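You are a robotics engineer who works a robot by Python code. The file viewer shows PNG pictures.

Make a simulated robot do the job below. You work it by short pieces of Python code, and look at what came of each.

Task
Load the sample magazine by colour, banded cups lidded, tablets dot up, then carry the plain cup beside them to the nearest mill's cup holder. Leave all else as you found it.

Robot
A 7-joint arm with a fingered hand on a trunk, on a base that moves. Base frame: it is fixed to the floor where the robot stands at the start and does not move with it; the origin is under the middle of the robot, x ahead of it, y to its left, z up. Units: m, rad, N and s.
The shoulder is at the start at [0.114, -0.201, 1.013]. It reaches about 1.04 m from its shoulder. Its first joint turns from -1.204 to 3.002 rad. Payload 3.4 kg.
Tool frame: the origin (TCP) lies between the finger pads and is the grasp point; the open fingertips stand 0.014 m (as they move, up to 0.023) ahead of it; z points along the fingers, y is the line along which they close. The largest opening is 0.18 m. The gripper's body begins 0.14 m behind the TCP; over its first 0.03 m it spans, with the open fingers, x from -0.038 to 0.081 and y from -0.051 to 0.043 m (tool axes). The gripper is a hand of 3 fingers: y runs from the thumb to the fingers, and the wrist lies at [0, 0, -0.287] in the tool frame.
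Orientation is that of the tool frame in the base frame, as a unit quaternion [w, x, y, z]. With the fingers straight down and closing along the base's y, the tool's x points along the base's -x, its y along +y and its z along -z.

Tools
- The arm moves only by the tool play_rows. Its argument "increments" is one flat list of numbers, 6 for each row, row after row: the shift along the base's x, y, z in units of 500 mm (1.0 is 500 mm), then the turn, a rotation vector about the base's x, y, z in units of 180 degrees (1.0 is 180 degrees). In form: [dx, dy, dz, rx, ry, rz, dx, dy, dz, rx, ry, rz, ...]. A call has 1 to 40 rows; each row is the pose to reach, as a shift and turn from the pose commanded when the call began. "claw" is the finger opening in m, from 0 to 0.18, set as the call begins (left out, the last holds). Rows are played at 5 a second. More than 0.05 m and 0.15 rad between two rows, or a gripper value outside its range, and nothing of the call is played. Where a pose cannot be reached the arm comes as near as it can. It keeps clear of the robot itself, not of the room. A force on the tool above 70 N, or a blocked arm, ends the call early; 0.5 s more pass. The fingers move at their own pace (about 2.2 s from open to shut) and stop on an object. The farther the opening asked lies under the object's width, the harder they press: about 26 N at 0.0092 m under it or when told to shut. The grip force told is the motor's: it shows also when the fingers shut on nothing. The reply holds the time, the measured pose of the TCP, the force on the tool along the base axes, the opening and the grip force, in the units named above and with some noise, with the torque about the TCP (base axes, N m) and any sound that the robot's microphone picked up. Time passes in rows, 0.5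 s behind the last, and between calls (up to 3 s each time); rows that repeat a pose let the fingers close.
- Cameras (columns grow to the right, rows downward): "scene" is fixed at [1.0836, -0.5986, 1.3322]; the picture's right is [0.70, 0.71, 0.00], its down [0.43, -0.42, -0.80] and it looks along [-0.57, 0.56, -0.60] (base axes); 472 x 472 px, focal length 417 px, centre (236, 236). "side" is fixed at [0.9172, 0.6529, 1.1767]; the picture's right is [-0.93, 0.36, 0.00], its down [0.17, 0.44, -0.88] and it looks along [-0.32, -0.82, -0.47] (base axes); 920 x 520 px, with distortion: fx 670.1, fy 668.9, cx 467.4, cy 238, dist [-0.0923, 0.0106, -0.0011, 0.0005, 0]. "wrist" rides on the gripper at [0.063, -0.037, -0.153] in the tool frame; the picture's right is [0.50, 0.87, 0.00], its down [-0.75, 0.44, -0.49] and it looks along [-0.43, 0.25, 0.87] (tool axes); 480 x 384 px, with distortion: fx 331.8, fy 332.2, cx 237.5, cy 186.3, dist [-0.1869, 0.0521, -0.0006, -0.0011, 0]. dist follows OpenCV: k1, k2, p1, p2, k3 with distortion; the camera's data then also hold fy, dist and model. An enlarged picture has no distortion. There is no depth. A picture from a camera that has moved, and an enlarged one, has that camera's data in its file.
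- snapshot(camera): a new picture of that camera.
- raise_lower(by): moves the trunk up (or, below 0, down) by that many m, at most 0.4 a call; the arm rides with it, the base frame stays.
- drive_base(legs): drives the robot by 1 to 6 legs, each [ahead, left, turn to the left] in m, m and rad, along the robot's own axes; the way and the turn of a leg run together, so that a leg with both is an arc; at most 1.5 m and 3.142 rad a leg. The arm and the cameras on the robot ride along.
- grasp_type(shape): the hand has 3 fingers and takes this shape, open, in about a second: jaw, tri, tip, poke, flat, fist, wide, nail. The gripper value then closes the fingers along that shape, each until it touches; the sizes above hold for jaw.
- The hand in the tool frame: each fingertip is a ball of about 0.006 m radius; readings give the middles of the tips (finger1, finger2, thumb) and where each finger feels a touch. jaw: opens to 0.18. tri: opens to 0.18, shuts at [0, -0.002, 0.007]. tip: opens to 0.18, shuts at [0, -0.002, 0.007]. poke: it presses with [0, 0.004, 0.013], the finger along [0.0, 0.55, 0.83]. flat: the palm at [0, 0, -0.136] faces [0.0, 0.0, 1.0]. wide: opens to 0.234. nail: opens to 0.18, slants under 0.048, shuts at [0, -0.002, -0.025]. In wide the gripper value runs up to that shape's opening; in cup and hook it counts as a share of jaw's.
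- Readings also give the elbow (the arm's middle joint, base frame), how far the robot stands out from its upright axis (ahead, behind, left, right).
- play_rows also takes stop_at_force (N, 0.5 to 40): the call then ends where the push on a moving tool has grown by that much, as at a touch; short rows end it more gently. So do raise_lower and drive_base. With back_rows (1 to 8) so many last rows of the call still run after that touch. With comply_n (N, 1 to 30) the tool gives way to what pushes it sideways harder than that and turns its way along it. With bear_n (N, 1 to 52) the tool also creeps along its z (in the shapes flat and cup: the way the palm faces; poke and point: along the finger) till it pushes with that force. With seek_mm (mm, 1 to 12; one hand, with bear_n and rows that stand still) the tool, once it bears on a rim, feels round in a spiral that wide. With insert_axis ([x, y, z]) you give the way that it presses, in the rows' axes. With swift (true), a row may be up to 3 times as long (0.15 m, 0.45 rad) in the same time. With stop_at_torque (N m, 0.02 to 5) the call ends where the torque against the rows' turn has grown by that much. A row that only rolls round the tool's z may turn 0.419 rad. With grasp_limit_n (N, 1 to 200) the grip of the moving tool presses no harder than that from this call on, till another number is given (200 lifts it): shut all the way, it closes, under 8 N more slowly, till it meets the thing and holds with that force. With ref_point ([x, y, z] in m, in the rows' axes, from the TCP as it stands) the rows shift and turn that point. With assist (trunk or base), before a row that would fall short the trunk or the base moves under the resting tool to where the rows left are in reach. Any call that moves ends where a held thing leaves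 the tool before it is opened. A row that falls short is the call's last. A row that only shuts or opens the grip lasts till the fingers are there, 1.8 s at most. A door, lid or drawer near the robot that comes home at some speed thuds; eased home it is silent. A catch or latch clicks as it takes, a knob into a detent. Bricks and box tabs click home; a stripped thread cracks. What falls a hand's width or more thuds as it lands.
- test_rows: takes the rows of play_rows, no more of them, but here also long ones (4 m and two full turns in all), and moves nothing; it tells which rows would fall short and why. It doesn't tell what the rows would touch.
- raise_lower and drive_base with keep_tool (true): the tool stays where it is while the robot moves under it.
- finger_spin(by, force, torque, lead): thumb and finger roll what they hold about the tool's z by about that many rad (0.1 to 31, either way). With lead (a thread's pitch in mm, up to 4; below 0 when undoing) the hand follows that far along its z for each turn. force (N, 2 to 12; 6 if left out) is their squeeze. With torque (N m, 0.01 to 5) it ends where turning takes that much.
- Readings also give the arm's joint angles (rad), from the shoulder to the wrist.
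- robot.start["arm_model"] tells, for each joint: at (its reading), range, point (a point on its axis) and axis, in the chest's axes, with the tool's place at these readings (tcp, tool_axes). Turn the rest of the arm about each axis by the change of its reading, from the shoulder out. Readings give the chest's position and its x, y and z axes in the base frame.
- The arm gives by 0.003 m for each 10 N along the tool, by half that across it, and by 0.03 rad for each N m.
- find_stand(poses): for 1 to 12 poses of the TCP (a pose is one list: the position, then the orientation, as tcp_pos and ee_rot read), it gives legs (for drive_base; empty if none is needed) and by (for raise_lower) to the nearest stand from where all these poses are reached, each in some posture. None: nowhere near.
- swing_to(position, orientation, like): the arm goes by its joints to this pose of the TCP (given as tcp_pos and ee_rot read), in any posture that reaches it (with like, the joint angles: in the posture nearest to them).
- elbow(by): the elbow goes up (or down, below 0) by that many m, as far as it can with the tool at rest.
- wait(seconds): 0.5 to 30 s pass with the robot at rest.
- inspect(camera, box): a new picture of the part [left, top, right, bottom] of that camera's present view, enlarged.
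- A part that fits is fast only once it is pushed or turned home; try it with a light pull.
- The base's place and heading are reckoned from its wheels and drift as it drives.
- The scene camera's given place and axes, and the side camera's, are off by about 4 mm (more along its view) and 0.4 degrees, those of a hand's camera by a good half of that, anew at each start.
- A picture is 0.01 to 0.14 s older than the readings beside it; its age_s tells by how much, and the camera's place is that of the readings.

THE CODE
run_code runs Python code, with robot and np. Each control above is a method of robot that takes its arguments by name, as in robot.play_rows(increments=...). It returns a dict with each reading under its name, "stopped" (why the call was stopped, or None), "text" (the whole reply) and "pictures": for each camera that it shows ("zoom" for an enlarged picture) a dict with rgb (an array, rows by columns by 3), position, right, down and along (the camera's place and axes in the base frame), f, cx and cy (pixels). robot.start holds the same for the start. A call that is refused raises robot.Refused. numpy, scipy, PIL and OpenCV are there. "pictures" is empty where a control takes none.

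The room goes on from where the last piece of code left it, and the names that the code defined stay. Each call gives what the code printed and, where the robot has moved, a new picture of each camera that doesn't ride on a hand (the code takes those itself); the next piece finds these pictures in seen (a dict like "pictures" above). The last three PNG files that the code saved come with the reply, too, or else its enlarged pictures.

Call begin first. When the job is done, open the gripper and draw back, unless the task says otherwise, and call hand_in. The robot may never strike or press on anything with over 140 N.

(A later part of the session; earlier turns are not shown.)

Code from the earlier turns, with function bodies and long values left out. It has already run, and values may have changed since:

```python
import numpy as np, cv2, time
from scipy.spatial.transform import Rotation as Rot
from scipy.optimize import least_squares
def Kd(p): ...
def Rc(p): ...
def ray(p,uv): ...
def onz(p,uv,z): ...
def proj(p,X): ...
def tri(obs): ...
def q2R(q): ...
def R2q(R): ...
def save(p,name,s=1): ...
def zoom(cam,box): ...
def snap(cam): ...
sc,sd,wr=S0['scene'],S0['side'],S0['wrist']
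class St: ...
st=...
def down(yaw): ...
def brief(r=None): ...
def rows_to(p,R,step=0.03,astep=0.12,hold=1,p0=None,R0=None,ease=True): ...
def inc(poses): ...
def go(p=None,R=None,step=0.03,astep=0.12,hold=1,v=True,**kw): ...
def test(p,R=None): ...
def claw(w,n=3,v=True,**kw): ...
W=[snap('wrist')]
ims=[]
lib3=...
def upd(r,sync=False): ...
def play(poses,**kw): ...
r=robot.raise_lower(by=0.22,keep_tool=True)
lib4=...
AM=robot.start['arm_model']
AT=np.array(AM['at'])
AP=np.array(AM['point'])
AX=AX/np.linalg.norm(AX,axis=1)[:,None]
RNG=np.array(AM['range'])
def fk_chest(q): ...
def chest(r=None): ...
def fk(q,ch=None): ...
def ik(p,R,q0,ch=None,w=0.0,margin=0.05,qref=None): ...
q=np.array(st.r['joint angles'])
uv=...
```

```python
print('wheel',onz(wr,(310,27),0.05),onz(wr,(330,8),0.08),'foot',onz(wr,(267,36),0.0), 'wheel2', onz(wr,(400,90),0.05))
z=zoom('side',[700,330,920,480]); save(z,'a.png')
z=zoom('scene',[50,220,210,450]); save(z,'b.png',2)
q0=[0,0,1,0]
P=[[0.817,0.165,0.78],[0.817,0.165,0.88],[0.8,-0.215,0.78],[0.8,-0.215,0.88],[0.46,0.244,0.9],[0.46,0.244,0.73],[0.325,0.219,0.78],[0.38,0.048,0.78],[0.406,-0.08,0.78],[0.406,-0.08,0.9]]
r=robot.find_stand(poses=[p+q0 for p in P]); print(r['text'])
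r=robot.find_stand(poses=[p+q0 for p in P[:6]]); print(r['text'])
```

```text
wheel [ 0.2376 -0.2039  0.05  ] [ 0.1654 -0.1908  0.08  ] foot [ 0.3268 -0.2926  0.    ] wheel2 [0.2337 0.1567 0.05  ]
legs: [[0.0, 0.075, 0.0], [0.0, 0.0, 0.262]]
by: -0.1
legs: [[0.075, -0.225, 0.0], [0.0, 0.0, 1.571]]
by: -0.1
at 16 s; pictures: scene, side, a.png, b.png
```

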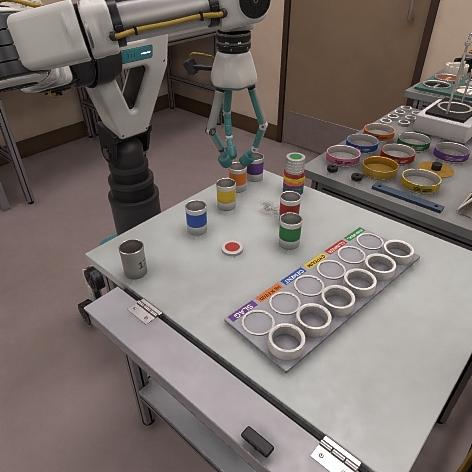

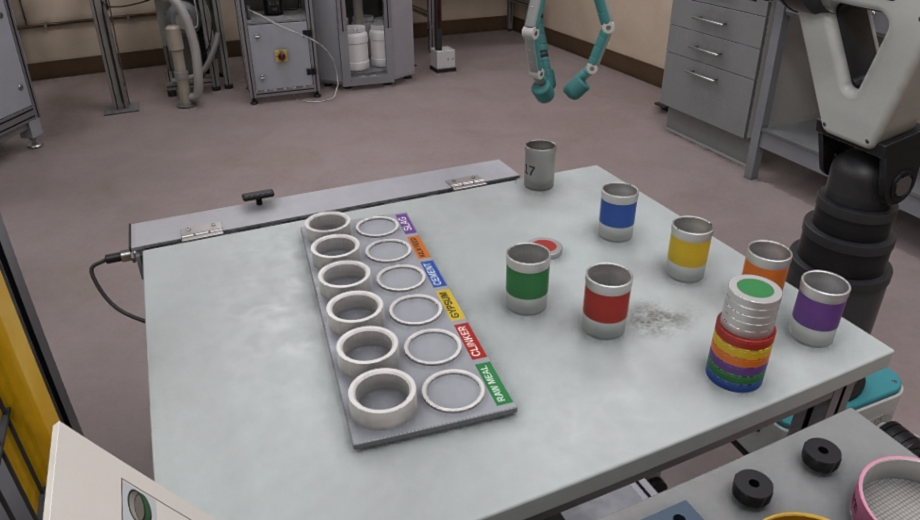

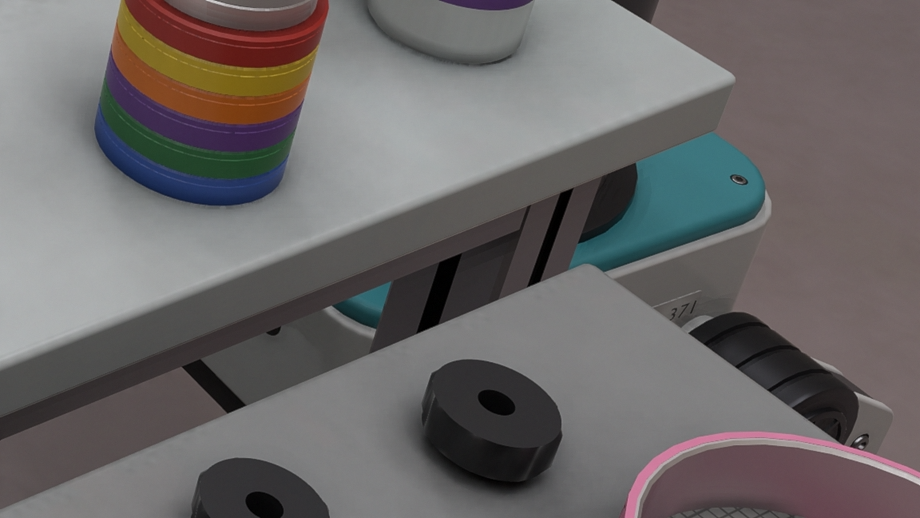

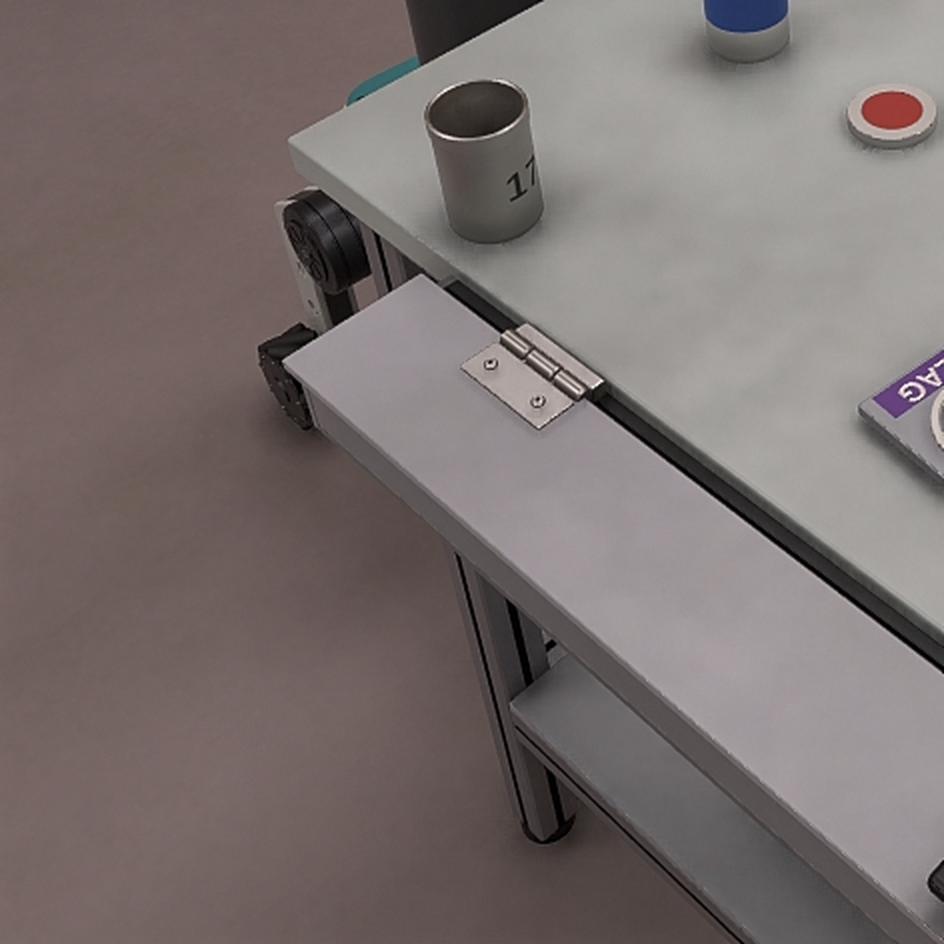

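```python
def chest_at(bx,by,th,lv):
    # lv: trunk level (travel down left); interpolate from two readings
    f=(lv-0.125)/(0.193-0.125)
    pitch=np.radians(18.7+(12.0-18.7)*f); c=np.array([0.1037+(0.0708-0.1037)*f,-0.005,1.0175+(1.0844-1.0175)*f])
    Rz=Rot.from_euler('z',th,degrees=True).as_matrix()
    return np.array([bx,by,0])+Rz@c, Rz@Rot.from_euler('y',pitch).as_matrix()
qn=np.array([1.6,0.58,-1.2,1.67,-1.0,1.5,2.0])
T=[[0.817,0.165,0.78],[0.817,0.165,0.87],[0.8,-0.215,0.78],[0.8,-0.215,0.87],[0.73,-0.2,0.73],[0.46,0.244,0.9],[0.46,0.244,0.73],[0.325,0.219,0.78],[0.334,0.139,0.78],[0.38,0.048,0.78],[0.38,0.048,0.88],[0.406,-0.08,0.78],[0.406,-0.08,0.88]]
for b in [(0,0.15,0,0.125),(0,0.15,8,0.10),(0,0.1,15,0.1)]:
    ch=chest_at(*b); print(b,'shoulder',fk(qn,ch)[2][1])
    for p in T:
        q,e=ik(np.array(p),down(90),qn,ch,w=0.002,margin=0.08)
        print('  ',p,np.round(q,2),round(e*1000,1),'elbow',fk(q,ch)[2][3].round(2))
```

```text
(0, 0.15, 0, 0.125) shoulder [ 0.1194 -0.0502  1.0132]
   [0.817, 0.165, 0.78] [ 1.98 -0.05 -1.64  0.34 -1.47  1.63  0.38] 0.2 elbow [0.5  0.   1.04]
   [0.817, 0.165, 0.87] [ 2.11 -0.15 -1.81  0.11 -1.27  1.74  0.27] 1.8 elbow [0.49 0.04 1.08]
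   [0.8, -0.215, 0.78] [ 1.97  0.64 -1.57  0.65 -1.56  1.65  0.01] 0.1 elbow [ 0.45 -0.25  1.04]
   [0.8, -0.215, 0.87] [ 2.11  0.58 -1.59  0.54 -1.55  1.77 -0.04] 0.1 elbow [ 0.45 -0.23  1.09]
   [0.73, -0.2, 0.73] [ 1.85  0.86 -1.48  1.11 -1.62  1.61  0.25] 0.0 elbow [ 0.39 -0.32  1.01]
   [0.46, 0.244, 0.9] [ 2.08  0.21 -1.32  1.72 -1.34  1.82  1.57] 0.0 elbow [ 0.49 -0.1   1.09]
   [0.46, 0.244, 0.73] [ 1.86  0.24 -1.51  1.83 -1.6   1.62  1.59] 0.0 elbow [ 0.5  -0.11  1.  ]
   [0.325, 0.219, 0.78] [ 1.91  0.18 -1.42  2.17 -1.47  1.68  2.  ] 0.0 elbow [ 0.5  -0.09  1.02]
   [0.334, 0.139, 0.78] [ 1.86  0.42 -1.36  2.33 -1.46  1.73  1.91] 0.0 elbow [ 0.48 -0.18  1.01]
   [0.38, 0.048, 0.78] [ 1.78  0.78 -1.27  2.35 -1.47  1.78  1.57] 0.0 elbow [ 0.41 -0.3   0.99]
   [0.38, 0.048, 0.88] [ 1.91  0.71 -1.1   2.26 -1.24  1.92  1.61] 0.0 elbow [ 0.43 -0.28  1.04]
   [0.406, -0.08, 0.78] [ 1.68  1.23 -1.15  2.32 -1.48  1.77  1.08] 0.0 elbow [ 0.27 -0.4   0.99]
   [0.406, -0.08, 0.88] [ 1.92  1.17 -1.12  2.23 -1.25  1.93  1.13] 0.0 elbow [ 0.3  -0.39  1.03]
(0, 0.15, 8, 0.1) shoulder [ 0.1579 -0.03    0.9879]
   [0.817, 0.165, 0.78] [ 2.05  0.3  -1.56  0.73 -1.52  1.67  0.58] 0.1 elbow [ 0.54 -0.06  1.03]
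   [0.817, 0.165, 0.87] [ 2.17  0.24 -1.56  0.61 -1.49  1.79  0.52] 0.1 elbow [ 0.53 -0.04  1.08]
   [0.8, -0.215, 0.78] [ 2.02  0.92 -1.48  0.86 -1.63  1.72  0.08] 0.1 elbow [ 0.45 -0.28  1.01]
   [0.8, -0.215, 0.87] [ 2.19  0.86 -1.52  0.75 -1.63  1.86  0.03] 0.1 elbow [ 0.46 -0.26  1.06]
   [0.73, -0.2, 0.73] [ 1.85  1.11 -1.36  1.26 -1.64  1.68  0.28] 0.0 elbow [ 0.4  -0.33  0.98]
   [0.46, 0.244, 0.9] [ 2.12  0.36 -1.24  1.82 -1.29  1.89  1.68] 0.0 elbow [ 0.53 -0.08  1.07]
   [0.46, 0.244, 0.73] [ 1.89  0.41 -1.43  1.97 -1.57  1.69  1.69] 0.0 elbow [ 0.54 -0.1   0.97]
   [0.325, 0.219, 0.78] [ 1.96  0.29 -1.34  2.27 -1.4   1.73  2.14] 0.0 elbow [ 0.54 -0.06  1.01]
   [0.334, 0.139, 0.78] [ 1.91  0.54 -1.26  2.43 -1.36  1.78  2.05] 0.0 elbow [ 0.52 -0.15  0.99]
   [0.38, 0.048, 0.78] [ 1.68  0.9  -1.    2.43 -1.38  1.93  1.66] 5.7 elbow [ 0.45 -0.28  0.94]
   [0.38, 0.048, 0.88] [ 2.03  0.9  -1.06  2.34 -1.1   1.93  1.68] 0.0 elbow [ 0.45 -0.27  1.03]
   [0.406, -0.08, 0.78] [ 1.71  1.5  -1.07  2.41 -1.37  1.76  1.06] 0.0 elbow [ 0.27 -0.4   0.99]
   [0.406, -0.08, 0.88] [ 2.34  1.41 -1.42  2.29 -1.13  1.93  1.1 ] 0.1 elbow [ 0.29 -0.39  1.03]
(0, 0.1, 15, 0.1) shoulder [ 0.1787 -0.0594  0.9879]
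   [0.817, 0.165, 0.78] [ 2.04  0.4  -1.55  0.81 -1.54  1.68  0.67] 0.1 elbow [ 0.56 -0.08  1.03]
   [0.817, 0.165, 0.87] [ 2.17  0.35 -1.55  0.69 -1.51  1.8   0.62] 0.1 elbow [ 0.55 -0.06  1.07]
   [0.8, -0.215, 0.78] [ 1.98  1.08 -1.4   1.03 -1.66  1.76  0.2 ] 0.1 elbow [ 0.46 -0.32  1.  ]
   [0.8, -0.215, 0.87] [ 2.16  1.02 -1.43  0.93 -1.67  1.9   0.16] 0.1 elbow [ 0.47 -0.3   1.04]
   [0.73, -0.2, 0.73] [ 1.78  1.25 -1.29  1.38 -1.64  1.69  0.38] 0.0 elbow [ 0.42 -0.36  0.98]
   [0.46, 0.244, 0.9] [ 2.12  0.38 -1.25  1.81 -1.3   1.89  1.76] 0.0 elbow [ 0.56 -0.08  1.07]
   [0.46, 0.244, 0.73] [ 1.89  0.44 -1.43  1.95 -1.57  1.69  1.77] 0.0 elbow [ 0.56 -0.1   0.97]
   [0.325, 0.219, 0.78] [ 1.97  0.29 -1.35  2.23 -1.41  1.72  2.22] 0.0 elbow [ 0.56 -0.04  1.01]
   [0.334, 0.139, 0.78] [ 1.92  0.52 -1.28  2.41 -1.37  1.77  2.17] 0.0 elbow [ 0.56 -0.13  0.99]
   [0.38, 0.048, 0.78] [ 1.69  0.87 -1.02  2.43 -1.37  1.93  1.82] 10.9 elbow [ 0.51 -0.26  0.94]
   [0.38, 0.048, 0.88] [ 2.03  0.87 -1.05  2.35 -1.09  1.93  1.86] 0.0 elbow [ 0.51 -0.26  1.03]
   [0.406, -0.08, 0.78] [ 0.95  1.38 -0.23  2.43 -1.37  1.93  1.24] 10.8 elbow [ 0.34 -0.41  0.94]
   [0.406, -0.08, 0.88] [ 2.37  1.44 -1.41  2.35 -1.09  1.93  1.28] 0.1 elbow [ 0.35 -0.4   1.03]
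at 16 s; pictures: none, as the robot has not moved
```

```python
r=go([0.52,-0.2,1.0])
p=np.array([0.55,-0.25,1.0]); R=down(30)
q,e=ik(p,R,np.array([2.0,0.9,-1.4,1.6,-1.4,1.7,1.5]),w=0.002); print(q,e)
try:
    r=robot.swing_to(position=list(p),orientation=R2q(R),like=[float(x) for x in q]); upd(r,True); print(r['text'])
except robot.Refused as ex: print('refused',ex)
```

```text
t 18.3 pos [0.5212, -0.2014, 1.0003] dp [ 1.2 -1.4  0.3] dR [ 0.002 -0.002 -0.006] F [0.0, -0.1, -0.3] T [-0.01, 0.01, -0.02] gap 0.02 gf 0.3 stop None
[ 2.0729  0.9431 -1.4541  1.6124 -1.3708  1.9164  1.7613] 5.563756324115323e-06
t: 25.3
tcp_pos: [0.5512, -0.2504, 0.9992]
ee_rot: [0.001, -0.26, 0.966, 0.001]
force: [-0.2, -0.2, 0.1]
ft_torque: [-0.05, 0.0, -0.03]
finger_gap: 0.02
gripper_force: 0.1
shape: jaw
fingertips: [[0.0138, 0.0079, 0.0071], [-0.0137, 0.0075, 0.007], [0.0009, -0.0165, 0.0067]]
joint angles: [-0.686, 2.211, 1.293, 1.627, -1.189, 1.791, 1.733]
elbow: [0.2997, -0.4928, 1.202]
trunk travel left (down, up): [-0.193, 0.349]
robot x, y, heading: [-0.0039, 0.0018, -0.003]
stands out: [0.645, 0.255, 0.237, 0.576]
chest position: [0.0779, -0.0055, 1.0602]
chest axes: [[0.9691, 0.0012, -0.2468], [0.0, 1.0, 0.0048], [0.2468, -0.0046, 0.9691]]
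at 25 s; pictures: scene, side
```

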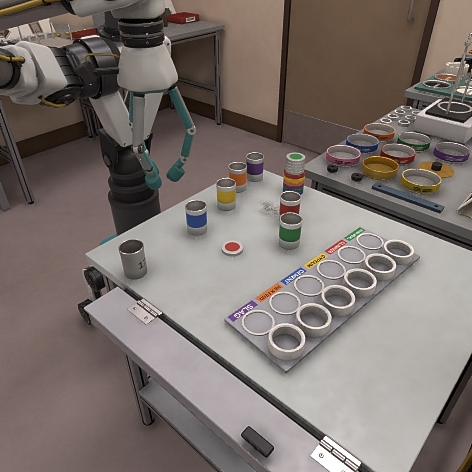

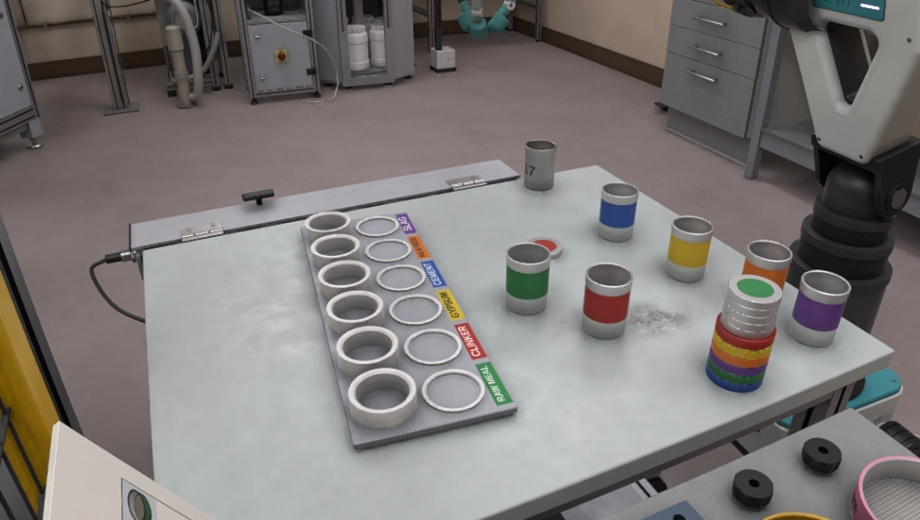

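```python
print(test([0.33,-0.52,0.88],down(30)))
r=go([0.42,-0.48,0.95],down(30)); print(r['joint angles'],r['elbow'])
r=go([0.33,-0.55,0.88],down(30)); print(r['joint angles'],r['elbow'])
r=robot.elbow(by=-0.15); upd(r); print(r['text'])
```

```text
every row is in reach
fingertips at the last pose, as now bent (base frame): [[0.313, -0.52, 0.874], [0.337, -0.506, 0.874], [0.337, -0.533, 0.874]]
t 28.7 pos [0.4192, -0.4795, 0.9505] dp [-0.8  0.5  0.5] dR [ 0.001 -0.002  0.   ] F [0.6, -0.2, 0.6] T [-0.02, -0.02, 0.02] gap 0.02 gf 0.0 stop None
[-0.553, 1.576, 1.243, 1.796, -1.463, 2.019, 1.3] [0.1176, -0.5856, 1.0859]
t 30.5 pos [0.3298, -0.5488, 0.8811] dp [-0.2  1.2  1.1] dR [ 0.001 -0.004  0.002] F [0.4, 1.0, 0.7] T [0.02, 0.01, 0.02] gap 0.02 gf 0.1 stop None
[-0.812, 1.239, 1.466, 1.899, -1.611, 2.007, 1.042] [0.0076, -0.5779, 1.0223]
t: 31.0
tcp_pos: [0.3298, -0.5489, 0.8808]
ee_rot: [0.001, -0.259, 0.966, 0.0]
force: [0.1, 0.5, -0.9]
ft_torque: [-0.01, -0.03, 0.0]
finger_gap: 0.02
gripper_force: 0.1
shape: jaw
fingertips: [[0.0138, 0.0079, 0.0071], [-0.0137, 0.0075, 0.007], [0.0009, -0.0165, 0.0067]]
joint angles: [-0.812, 1.239, 1.466, 1.897, -1.613, 2.007, 1.042]
elbow: [0.0076, -0.5779, 1.0223]
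out of reach, approached as far as the arm can: row 1
trunk travel left (down, up): [-0.183, 0.359]
robot x, y, heading: [-0.0039, 0.0018, -0.003]
stands out: [0.373, 0.256, 0.237, 0.669]
chest position: [0.0682, -0.0064, 1.0784]
chest axes: [[0.9758, 0.0013, -0.2188], [0.0001, 1.0, 0.0065], [0.2188, -0.0064, 0.9758]]
at 31 s; pictures: scene, side
```

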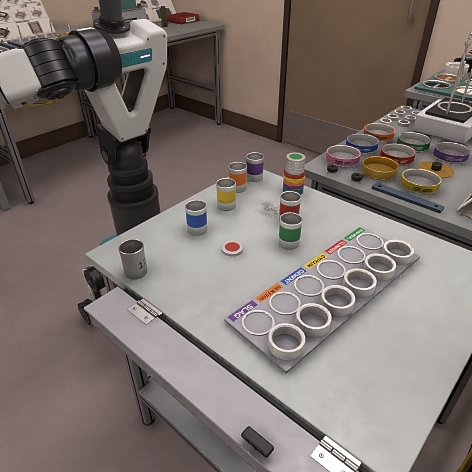

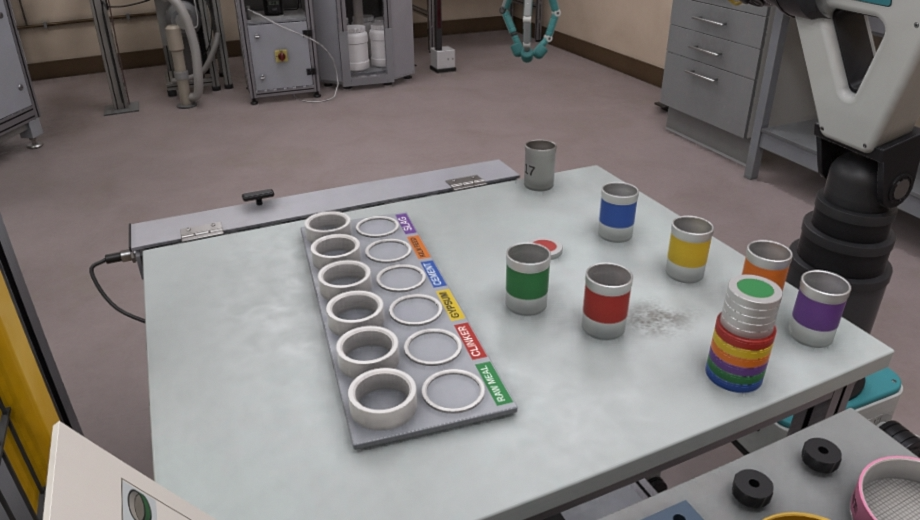

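```python
r=go([0.42,-0.48,0.89],down(30)); q=np.array(r['joint angles']); print(q,r['elbow'])
p=np.array([0.45,-0.46,0.89]); R=down(30)
q0=q.copy(); q0[2]-=2.0-q0[0]; q0[0]=2.0; q0[1]=1.5
q1,e=ik(p,R,q0,w=0.003); print(q1,e)
for f in np.linspace(0,1,6): print(fk(q+(q1-q)*f)[0], fk(q+(q1-q)*f)[2][3])
try:
    r=robot.swing_to(position=list(p),orientation=R2q(R),like=[float(x) for x in q1]); upd(r,True); print(r['text'])
except robot.Refused as ex: print('refused',ex)
```

```text
t 32.7 pos [0.4207, -0.4787, 0.8878] dp [ 0.7  1.3 -2.2] dR [-0.001  0.002  0.   ] F [-0.9, -0.6, 0.1] T [0.02, 0.0, -0.02] gap 0.02 gf 0.1 stop None
[-0.805  1.517  1.33   1.859 -1.517  1.873  1.292] [0.0972, -0.5856, 1.0708]
[ 1.9784  1.5323 -1.4937  1.7963 -1.5031  1.8289  1.3195] 2.411662480189757e-06
[ 0.4169 -0.4739  0.8918] [ 0.0965 -0.588   1.0722]
[ 0.4254 -0.4646  0.8852] [ 0.1055 -0.5875  1.0653]
[ 0.4347 -0.4565  0.8826] [ 0.116  -0.5867  1.0642]
[ 0.4427 -0.4524  0.8835] [ 0.1247 -0.586   1.0686]
[ 0.448  -0.4537  0.8865] [ 0.1293 -0.5855  1.0762]
[ 0.45 -0.46  0.89] [ 0.129  -0.5854  1.0845]
t: 38.9
tcp_pos: [0.4505, -0.4608, 0.8893]
ee_rot: [-0.002, -0.261, 0.965, 0.002]
force: [0.9, -1.1, 0.1]
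ft_torque: [-0.02, 0.01, -0.01]
finger_gap: 0.02
gripper_force: 0.1
shape: jaw
fingertips: [[0.0138, 0.0079, 0.0071], [-0.0137, 0.0075, 0.007], [0.0009, -0.0165, 0.0067]]
joint angles: [-0.771, 1.607, 1.29, 1.815, -1.482, 1.847, 1.335]
elbow: [0.1269, -0.5855, 1.0809]
trunk travel left (down, up): [-0.183, 0.359]
robot x, y, heading: [-0.0039, 0.0018, -0.003]
stands out: [0.517, 0.255, 0.237, 0.655]
chest position: [0.0714, -0.0057, 1.0697]
chest axes: [[0.973, 0.0014, -0.231], [0.0, 1.0, 0.0062], [0.231, -0.006, 0.9729]]
at 39 s; pictures: scene, side
```

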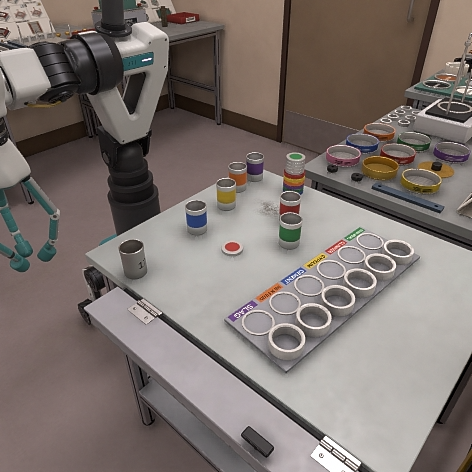

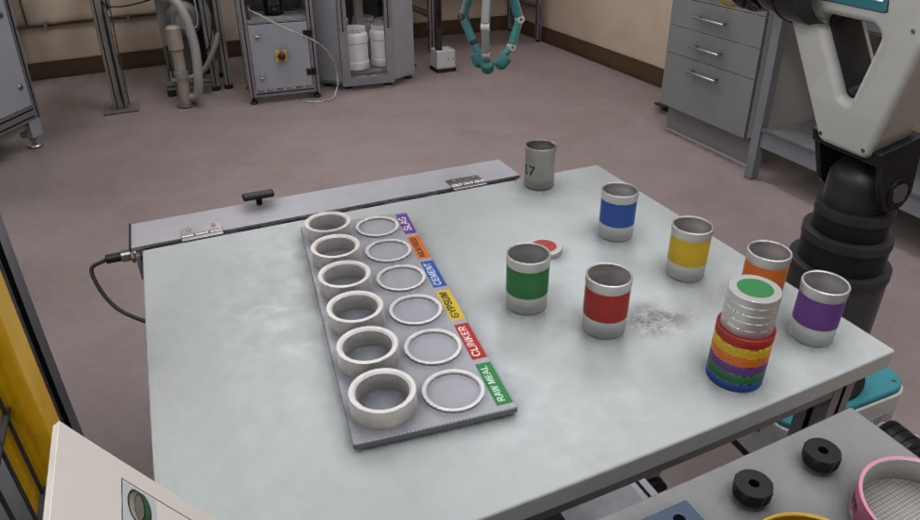

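```python
r=robot.elbow(by=0.12); upd(r); print(r['joint angles'],r['elbow'],r['short'])
for p in [[0.38,-0.47,0.92],[0.30,-0.50,0.92],[0.24,-0.52,0.90]]:
    r=go(p,down(30),step=0.02); print(r['joint angles'],r['elbow'])
```

```text
[-0.908, 1.627, 1.246, 1.794, -1.51, 1.731, 1.325] [0.1209, -0.5836, 1.1212] False
t 43.1 pos [0.3776, -0.4699, 0.9187] dp [-2.4  0.1 -1.3] dR [-0.002 -0.007 -0.008] F [0.2, 0.2, -0.4] T [0.01, -0.01, 0.01] gap 0.02 gf 0.1 stop None
[-0.798, 1.449, 1.307, 1.953, -1.518, 1.906, 1.33] [0.0608, -0.5862, 1.0921]
t 44.9 pos [0.298, -0.5012, 0.9207] dp [-2.  -1.2  0.7] dR [-0.001 -0.004 -0.008] F [0.2, -0.4, 0.5] T [-0.02, -0.03, 0.04] gap 0.02 gf 0.0 stop None
[-0.833, 1.225, 1.464, 2.046, -1.55, 2.035, 1.197] [-0.0113, -0.5754, 1.0526]
t 46.4 pos [0.2394, -0.5196, 0.9019] dp [-0.6  0.4  1.9] dR [-0.    -0.006 -0.008] F [-0.7, -0.4, -0.8] T [0.0, 0.01, 0.02] gap 0.02 gf 0.0 stop None
[-0.93, 1.038, 1.569, 2.11, -1.576, 2.035, 1.058] [-0.0804, -0.5489, 1.0325]
at 46 s; pictures: scene, side
```

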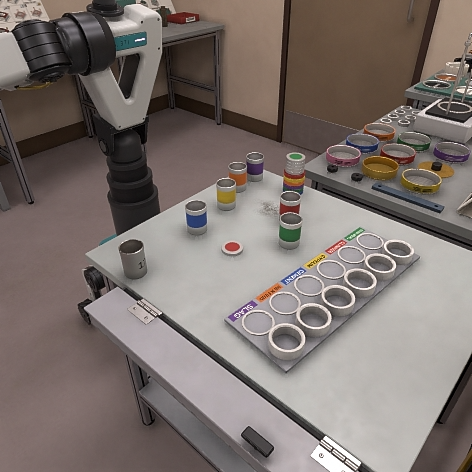

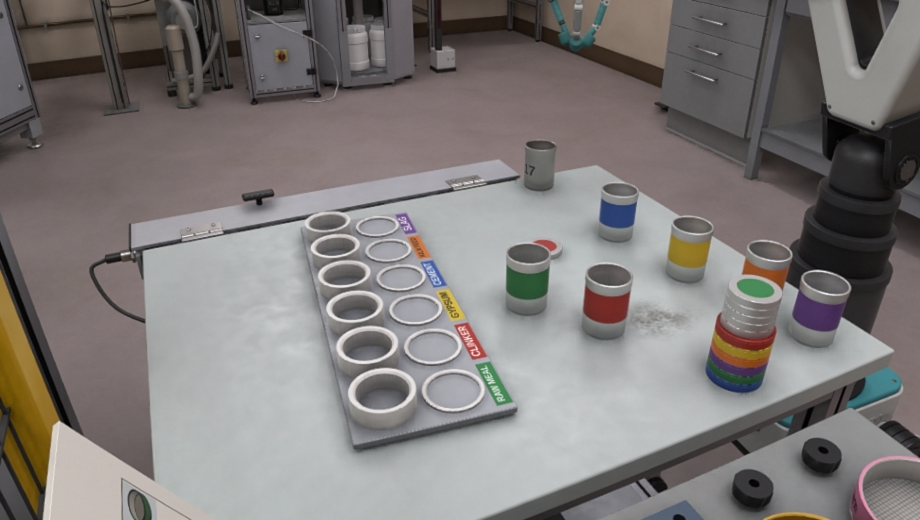

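```python
r=go([0.48,-0.42,0.94],down(30)); q=np.array(r['joint angles']); print(q,r['elbow'])
p=np.array([0.52,0.12,0.96]); R=down(30)
print(test(p,R))
q1,e=ik(p,R,np.array([2.0,0.3,-1.4,1.6,-1.4,1.7,2.0]),w=0.003); print(q1,e)
for f in np.linspace(0,1,8): print(fk(q+(q1-q)*f)[0], fk(q+(q1-q)*f)[2][3])
```

```text
t 49.1 pos [0.479, -0.419, 0.9422] dp [-1.   1.   2.2] dR [-0.001 -0.002 -0.006] F [1.1, 0.4, -0.2] T [-0.01, -0.01, -0.03] gap 0.02 gf 0.1 stop None
[-0.895  1.77   1.314  1.749 -1.44   1.787  1.431] [0.1665, -0.5729, 1.1536]
would fall short: row 1 (row 1: joint 2 at its end (1 is at the shoulder); short by 0.171 m and 0.0 rad; another posture of the arm reaches the last pose; with assist the robot looks for a place from which the rows are in reach)
fingertips at the last pose, as now bent (base frame): [[0.503, 0.121, 0.954], [0.528, 0.135, 0.954], [0.527, 0.107, 0.954]]
[ 1.9494  0.1417 -1.4932  1.3826 -1.384   1.7137  2.3086] 1.5188636933733926e-05
[ 0.4775 -0.4148  0.9465] [ 0.1669 -0.5728  1.1523]
[ 0.4394 -0.4803  0.9203] [ 0.093  -0.5871  1.1055]
[ 0.4357 -0.4603  0.8612] [ 0.0756 -0.5771  1.0173]
[ 0.4801 -0.3566  0.8217] [ 0.1295 -0.5413  0.9339]
[ 0.5336 -0.2     0.8394] [ 0.2366 -0.4821  0.9009]
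[ 0.5484 -0.0391  0.8958] [ 0.3541 -0.4046  0.9425]
[0.526  0.0776 0.9407] [ 0.4344 -0.3162  1.0506]
[0.52 0.12 0.96] [ 0.4464 -0.2247  1.1907]
at 49 s; pictures: scene, side
```

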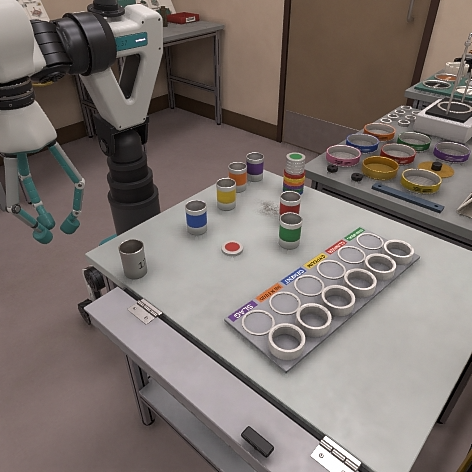

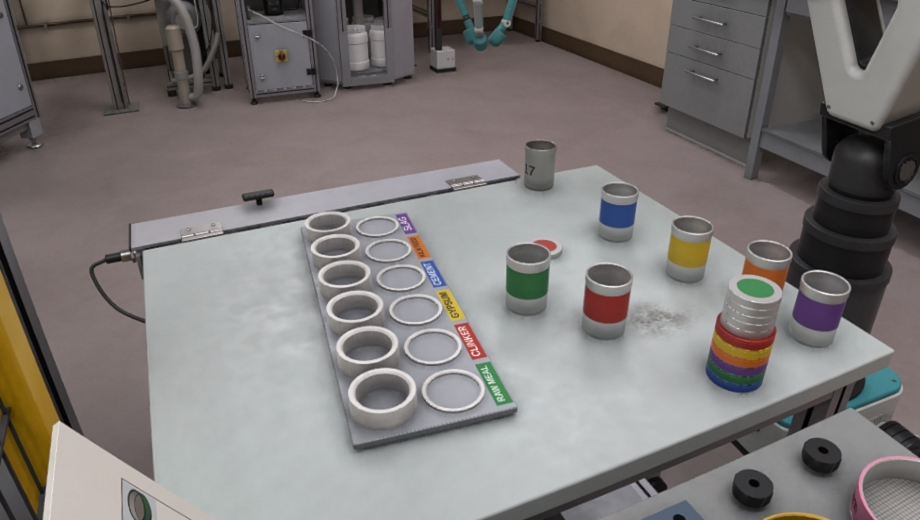

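```python
def swing(p,R,qseed,run=True):
    q=np.array(st.r['joint angles'])
    q1,e=ik(np.array(p),R,np.array(qseed),w=0.003); print('plan',q1,round(e,4),'minz',min(fk(q+(q1-q)*f)[0][2] for f in np.linspace(0,1,11)).round(3))
    if not run: return
    try:
        r=robot.swing_to(position=[float(x) for x in p],orientation=R2q(R),like=[float(x) for x in q1]); upd(r,True); print(r['t'],r['joint angles'],r['elbow'],r['tcp_pos'],r['stopped'])
    except robot.Refused as ex: print('refused',ex)
swing([0.38,-0.47,0.95],down(30),[0.7,1.9,0.0,2.0,-1.1,1.6,1.5])
swing([0.22,-0.55,0.92],down(30),[1.9,2.05,-1.0,2.0,-1.3,1.7,1.0],run=False)
```

```text
plan [ 0.6757  1.9245 -0.4258  1.9075 -1.245   1.5697  1.222 ] 0.0 minz 0.947
53.0 [-0.75, 1.489, 1.325, 1.913, -1.487, 1.97, 1.33] [0.0729, -0.5849, 1.1014] [0.3789, -0.4703, 0.9496] None
plan [ 1.7098  2.181  -1.2835  2.0229 -1.4391  1.801   0.9057] 0.0 minz 0.92
at 53 s; pictures: scene, side
```

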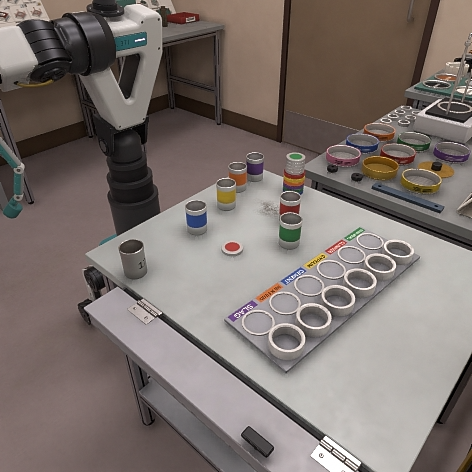

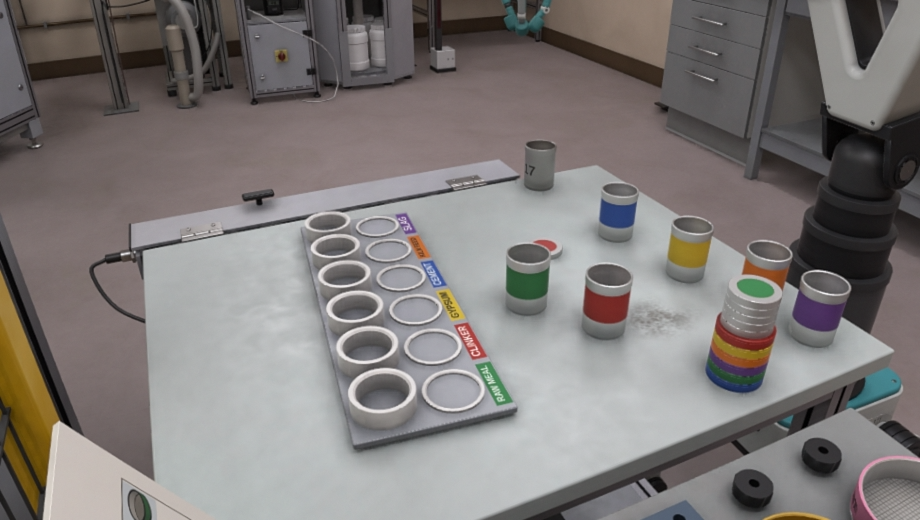

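```python
print('cab',onz(sd,(667,128),0),'leg',onz(sd,(750,178),0),'far',onz(sd,(360,88),0),onz(sd,(253,105),0),onz(sd,(36,147),0))
print('bench behind',onz(sc,(28,203),0),onz(sc,(218,120),0))
for p in [[0.50,-0.40,0.98],[0.50,-0.38,1.12],[0.38,-0.42,1.14],[0.27,-0.48,1.14],[0.18,-0.54,1.12]]:
    r=go(p,down(30),step=0.02); print(r['joint angles'],r['elbow'])
    if r['short']: break
```

```text
cab [-1.3407 -2.2024  0.    ] leg [-1.2806 -1.4832  0.    ] far [ 0.0435 -3.58    0.    ] [ 0.7324 -3.4607  0.    ] [ 1.8961 -3.166   0.    ]
bench behind [-1.2859  0.0009  0.    ] [-1.4549  1.697   0.    ]
t 55.4 pos [0.5001, -0.3995, 0.9806] dp [0.1 0.5 0.6] dR [0.003 0.003 0.002] F [0.6, -0.3, -0.6] T [0.0, 0.04, -0.01] gap 0.02 gf 0.1 stop None
[-0.778, 1.876, 1.225, 1.672, -1.365, 1.805, 1.443] [0.1921, -0.5604, 1.1834]
t 58.0 pos [0.5013, -0.381, 1.1203] dp [ 1.3 -1.   0.3] dR [ 0.004 -0.001  0.002] F [-0.4, -0.4, 0.3] T [-0.02, 0.03, -0.04] gap 0.02 gf 0.2 stop None
[-0.347, 2.107, 0.89, 1.475, -1.119, 1.887, 1.381] [0.1947, -0.5182, 1.2878]
t 60.4 pos [0.3814, -0.4211, 1.1401] dp [ 1.4 -1.1  0.1] dR [ 0.004 -0.001  0.002] F [-0.3, 0.8, 0.3] T [0.03, 0.03, 0.02] gap 0.02 gf 0.0 stop None
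[0.314, 2.039, 0.309, 1.702, -1.016, 1.923, 1.318] [0.0728, -0.5396, 1.2929]
t 63.0 pos [0.2714, -0.4803, 1.1379] dp [ 1.4 -0.3 -2.1] dR [ 0.004 -0.001  0.002] F [0.1, 0.3, 0.8] T [0.0, -0.03, -0.01] gap 0.02 gf 0.1 stop None
[0.892, 2.264, -0.349, 1.813, -0.935, 1.871, 1.016] [-0.0629, -0.5045, 1.3028]
t 65.0 pos [0.1794, -0.541, 1.1199] dp [-0.6 -1.  -0.1] dR [ 0.004 -0.001  0.002] F [1.3, 0.2, 1.4] T [0.04, 0.0, 0.02] gap 0.02 gf 0.1 stop None
[1.18, 2.4, -0.656, 1.812, -1.025, 1.923, 0.745] [-0.1447, -0.4741, 1.273]
at 65 s; pictures: scene, side
```

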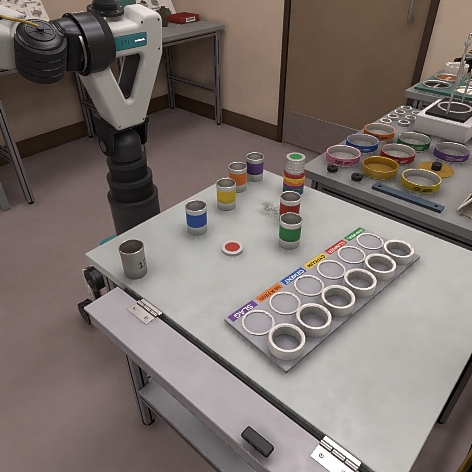

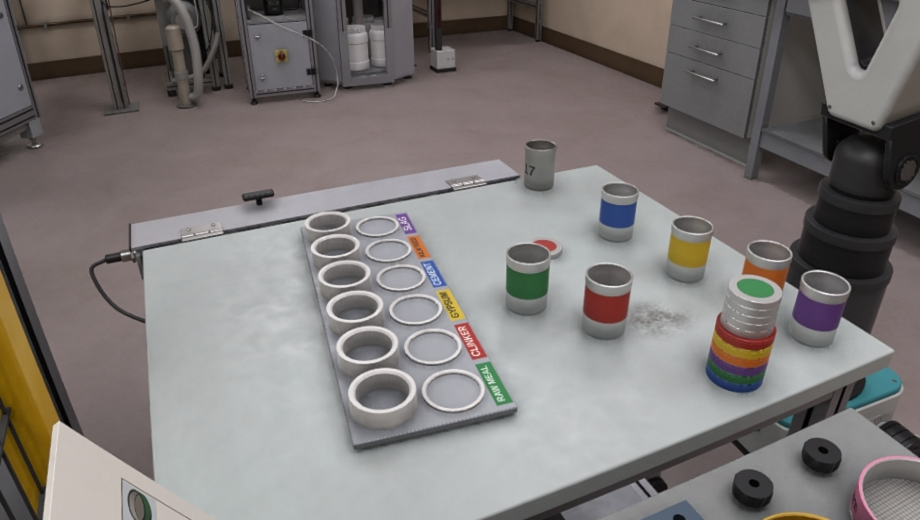

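```python
for p in [[0.18,-0.56,0.98],[0.18,-0.56,0.86],[0.33,-0.53,0.86],[0.45,-0.46,0.87],[0.55,-0.36,0.89]]:
    r=go(p,down(30),step=0.025); print(r['joint angles'],r['elbow'])
    if r['short']: break
```

```text
t 67.1 pos [0.1824, -0.5598, 0.9803] dp [2.4 0.2 0.3] dR [0.002 0.001 0.002] F [0.8, 0.2, -0.2] T [-0.01, 0.01, -0.02] gap 0.02 gf 0.0 stop None
[1.354, 2.384, -1.044, 1.993, -1.215, 1.682, 0.749] [-0.1672, -0.4861, 1.2201]
t 68.8 pos [0.1795, -0.5607, 0.8605] dp [-0.5 -0.7  0.5] dR [0.004 0.001 0.002] F [-0.2, 0.0, 0.5] T [-0.02, -0.01, 0.0] gap 0.02 gf 0.1 stop None
[1.421, 2.368, -1.375, 2.086, -1.389, 1.436, 0.771] [-0.169, -0.4877, 1.1928]
t 71.1 pos [0.3315, -0.5313, 0.8611] dp [ 1.5 -1.3  1.1] dR [0.003 0.003 0.002] F [0.3, -0.6, -0.6] T [0.01, 0.02, -0.02] gap 0.02 gf 0.0 stop None
[1.312, 1.939, -1.161, 1.943, -1.429, 1.524, 1.077] [-0.0269, -0.5723, 1.1638]
t 73.3 pos [0.4505, -0.4597, 0.8697] dp [ 0.5  0.3 -0.3] dR [0.004 0.001 0.002] F [-0.5, 0.4, -0.4] T [-0.04, 0.01, -0.02] gap 0.02 gf 0.1 stop None
[1.304, 1.518, -0.97, 1.801, -1.557, 1.733, 1.323] [0.1199, -0.5832, 1.1029]
t 75.5 pos [0.5541, -0.36, 0.8906] dp [4.1 0.  0.6] dR [0.004 0.001 0.002] F [-0.7, 0.0, 0.4] T [-0.03, 0.0, 0.01] gap 0.02 gf 0.0 stop None
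[1.45, 1.114, -0.997, 1.623, -1.686, 1.89, 1.499] [0.2602, -0.5347, 1.0761]
at 76 s; pictures: scene, side
```

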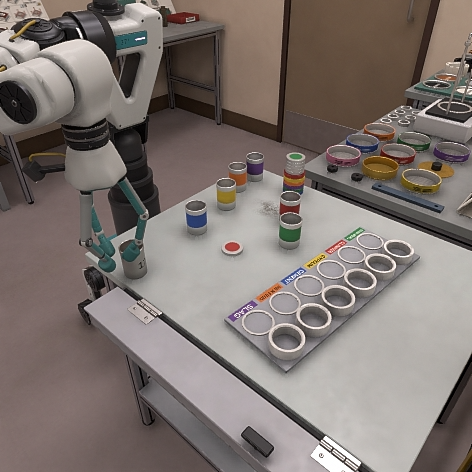

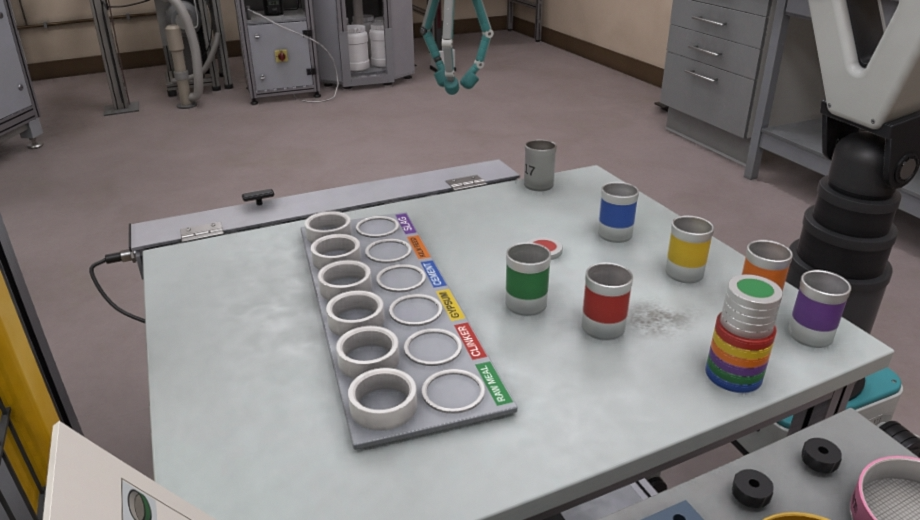

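```python
r=go([0.58,-0.2,0.95],down(30)); print(r['joint angles'],r['elbow'])
r=robot.drive_base(legs=[[-0.004,0.15,0.0],[0,0,0.085]],stop_at_force=15); upd(r,True); print(r['text'])
```

```text
t 77.9 pos [0.5816, -0.1992, 0.9531] dp [1.6 0.8 3.1] dR [0.004 0.001 0.002] F [-0.8, -0.1, 0.6] T [-0.01, -0.03, -0.01] gap 0.02 gf 0.0 stop None
[1.843, 0.81, -1.379, 1.564, -1.497, 1.838, 1.815] [0.3539, -0.4578, 1.145]
t: 82.5
tcp_pos: [0.5899, -0.0048, 0.9519]
ee_rot: [-0.001, -0.298, 0.954, 0.002]
force: [0.0, -0.2, 0.2]
ft_torque: [0.03, 0.01, 0.01]
finger_gap: 0.02
gripper_force: 0.1
shape: jaw
fingertips: [[0.0138, 0.0079, 0.0071], [-0.0137, 0.0075, 0.007], [0.0009, -0.0165, 0.0067]]
joint angles: [1.843, 0.813, -1.379, 1.564, -1.497, 1.838, 1.813]
elbow: [0.385, -0.2805, 1.1459]
trunk travel left (down, up): [-0.219, 0.323]
robot x, y, heading: [-0.0038, 0.1492, 0.08]
stands out: [0.681, 0.271, 0.255, 0.544]
chest position: [0.0496, 0.1472, 1.1125]
chest axes: [[0.9825, 0.0808, -0.1679], [-0.081, 0.9967, 0.0057], [0.1678, 0.008, 0.9858]]
at 83 s; pictures: scene, side
```

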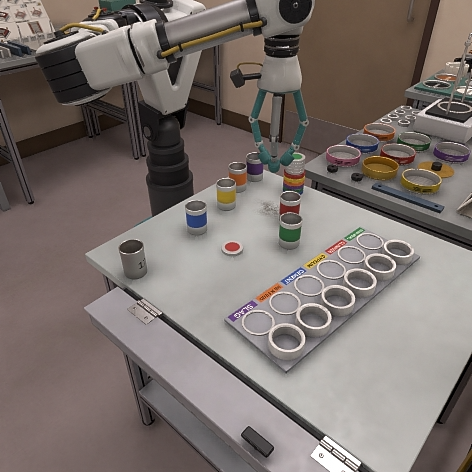

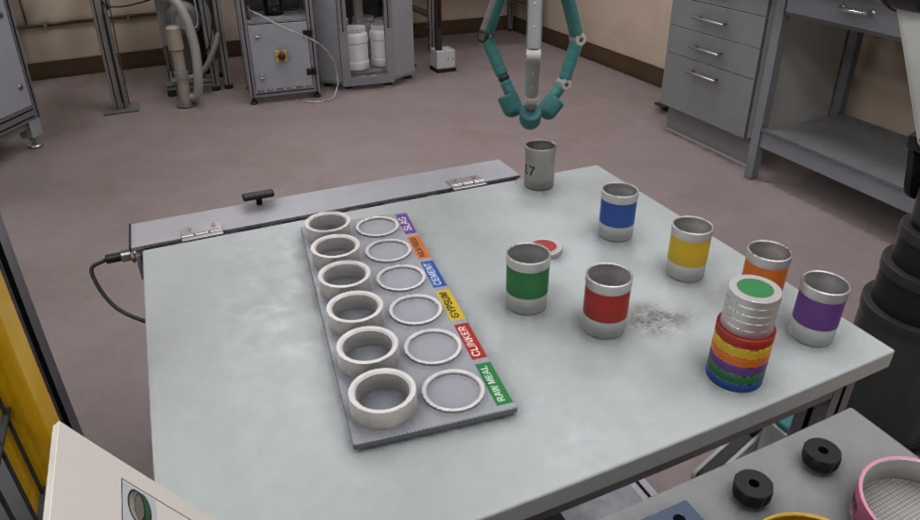

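```python
r=robot.raise_lower(by=-0.09,keep_tool=True); upd(r,True); print(r['text'])
for p in T: print(p,test(p,down(30)).split('\n')[0])
```

```text
t: 84.7
tcp_pos: [0.5903, -0.0035, 0.9535]
ee_rot: [0.0, -0.298, 0.954, 0.002]
force: [-0.7, 1.0, 0.0]
ft_torque: [-0.03, -0.04, 0.01]
finger_gap: 0.02
gripper_force: 0.0
shape: jaw
fingertips: [[0.0138, 0.0079, 0.0071], [-0.0137, 0.0075, 0.007], [0.0009, -0.0165, 0.0067]]
joint angles: [2.087, 0.81, -1.264, 1.602, -1.405, 2.014, 1.895]
elbow: [0.4216, -0.2782, 1.0855]
trunk travel left (down, up): [-0.129, 0.413]
robot x, y, heading: [-0.0024, 0.1522, 0.08]
stands out: [0.686, 0.271, 0.254, 0.545]
chest position: [0.0937, 0.1528, 1.0252]
chest axes: [[0.9473, 0.078, -0.3108], [-0.0806, 0.9967, 0.0045], [0.3101, 0.0208, 0.9505]]
[0.817, 0.165, 0.78] every row is in reach
[0.817, 0.165, 0.87] every row is in reach
[0.8, -0.215, 0.78] every row is in reach
[0.8, -0.215, 0.87] every row is in reach
[0.73, -0.2, 0.73] every row is in reach
[0.46, 0.244, 0.9] every row is in reach
[0.46, 0.244, 0.73] every row is in reach
[0.325, 0.219, 0.78] every row is in reach
[0.334, 0.139, 0.78] every row is in reach
[0.38, 0.048, 0.78] every row is in reach
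[0.38, 0.048, 0.88] every row is in reach
[0.406, -0.08, 0.78] every row is in reach
[0.406, -0.08, 0.88] every row is in reach
at 85 s; pictures: scene, side
```

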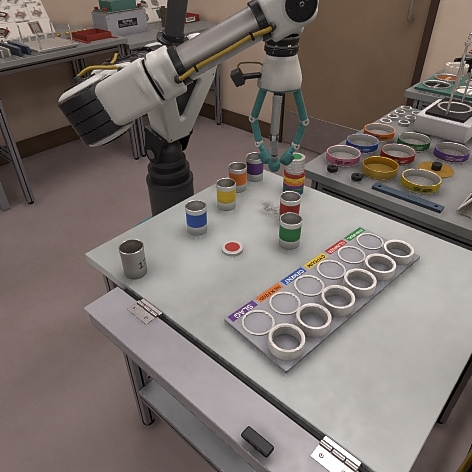

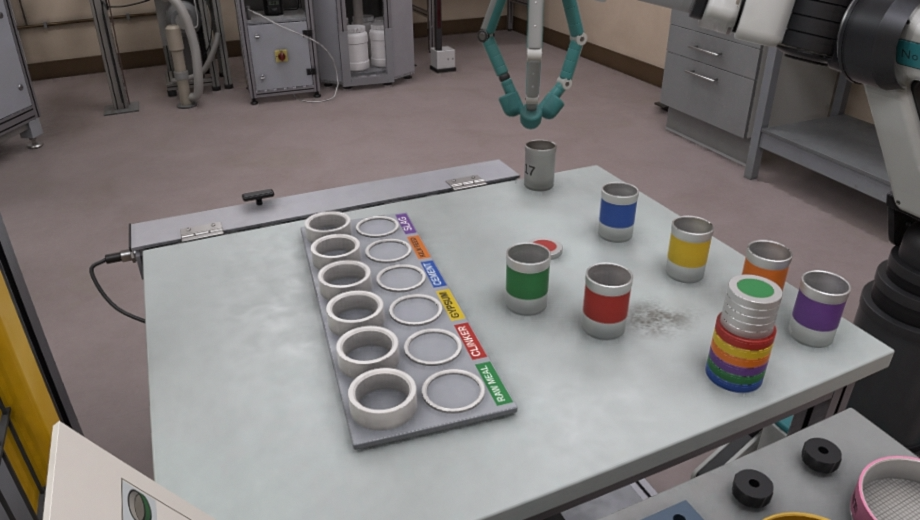

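```python
V=[]
def view(p,yaw,**kw):
    r=go(p,down(yaw),v=False,hold=3,**kw)
    if r['short'] or r['stopped']: brief(r)
    return grab()
def grab(w=0.6):
    r=robot.wait(seconds=w); upd(r)
    p=dict(snap('wrist')); p['tp']=np.array(r['tcp_pos']); p['tR']=q2R(r['ee_rot']); p['q']=r['joint angles']
    return p
def mosaic(ps,name,nc=3,s=1):
    ims=[p['rgb'] if isinstance(p,dict) else p for p in ps]
    h=max(i.shape[0] for i in ims); w=max(i.shape[1] for i in ims)
    ims=[np.pad(i,((0,h-i.shape[0]),(0,w-i.shape[1]),(0,0))) for i in ims]
    while len(ims)%nc: ims.append(np.zeros_like(ims[0]))
    save(np.vstack([np.hstack(ims[i:i+nc]) for i in range(0,len(ims),nc)]),name,s)
claw(0.18,n=1,v=False)
for p,y in [([0.66,-0.02,0.90],0),([0.70,-0.12,0.87],0),([0.74,0.05,0.87],30),([0.76,-0.12,0.87],60),([0.76,0.08,0.87],100),([0.76,-0.02,0.89],150),([0.76,0.10,0.87],200),([0.76,-0.10,0.87],240),([0.60,0.0,0.90],240)]:
    V.append(view(p,y)); print(V[-1]['tp'],V[-1]['q'])
mosaic(V,'a.png')
print({k:v for k,v in V[0].items() if k!='rgb'})
```

```text
[ 0.662  -0.0201  0.8985] [2.183, 0.801, -1.557, 1.433, -1.401, 1.815, 2.304]
[ 0.7003 -0.1213  0.8687] [2.126, 0.906, -1.576, 1.283, -1.484, 1.785, 2.037]
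[0.7393 0.0498 0.8717] [2.101, 0.536, -1.566, 1.087, -1.464, 1.759, 1.686]
[ 0.7612 -0.1204  0.8691] [2.101, 0.759, -1.56, 0.995, -1.531, 1.785, 0.852]
[0.7622 0.0789 0.8706] [2.101, 0.433, -1.562, 0.951, -1.471, 1.758, 0.433]
[ 0.7605 -0.0211  0.8897] [2.124, 0.604, -1.539, 0.991, -1.499, 1.808, -0.565]
[0.7621 0.0987 0.8697] [2.08, 0.393, -1.517, 0.927, -1.506, 1.775, -1.292]
[ 0.761  -0.1     0.8683] [2.086, 0.73, -1.529, 1.005, -1.545, 1.794, -2.253]
[0.6029 0.0011 0.8966] [2.136, 0.845, -1.466, 1.642, -1.389, 1.845, -1.705]
{'position': array([ 0.5972, -0.0585,  1.0513]), 'right': array([-0.5015,  0.8652,  0.0026]), 'down': array([0.7532, 0.4352, 0.4933]), 'along': array([ 0.4256,  0.2493, -0.8699]), 'f': 331.8, 'cx': 237.5, 'cy': 186.3, 'fy': 332.2, 'dist': array([-0.1869,  0.0521, -0.0006, -0.0011,  0.    ]), 'model': 'radial', 'age_s': 0.036, 'tp': array([ 0.662 , -0.0201,  0.8985]), 'tR': Rotation.from_matrix(array([[-1.   , -0.002, -0.   ],
                            [-0.002,  1.   ,  0.002],
                            [-0.   ,  0.002, -1.   ]])), 'q': [2.183, 0.801, -1.557, 1.433, -1.401, 1.815, 2.304]}
at 114 s; pictures: scene, side, a.png
```

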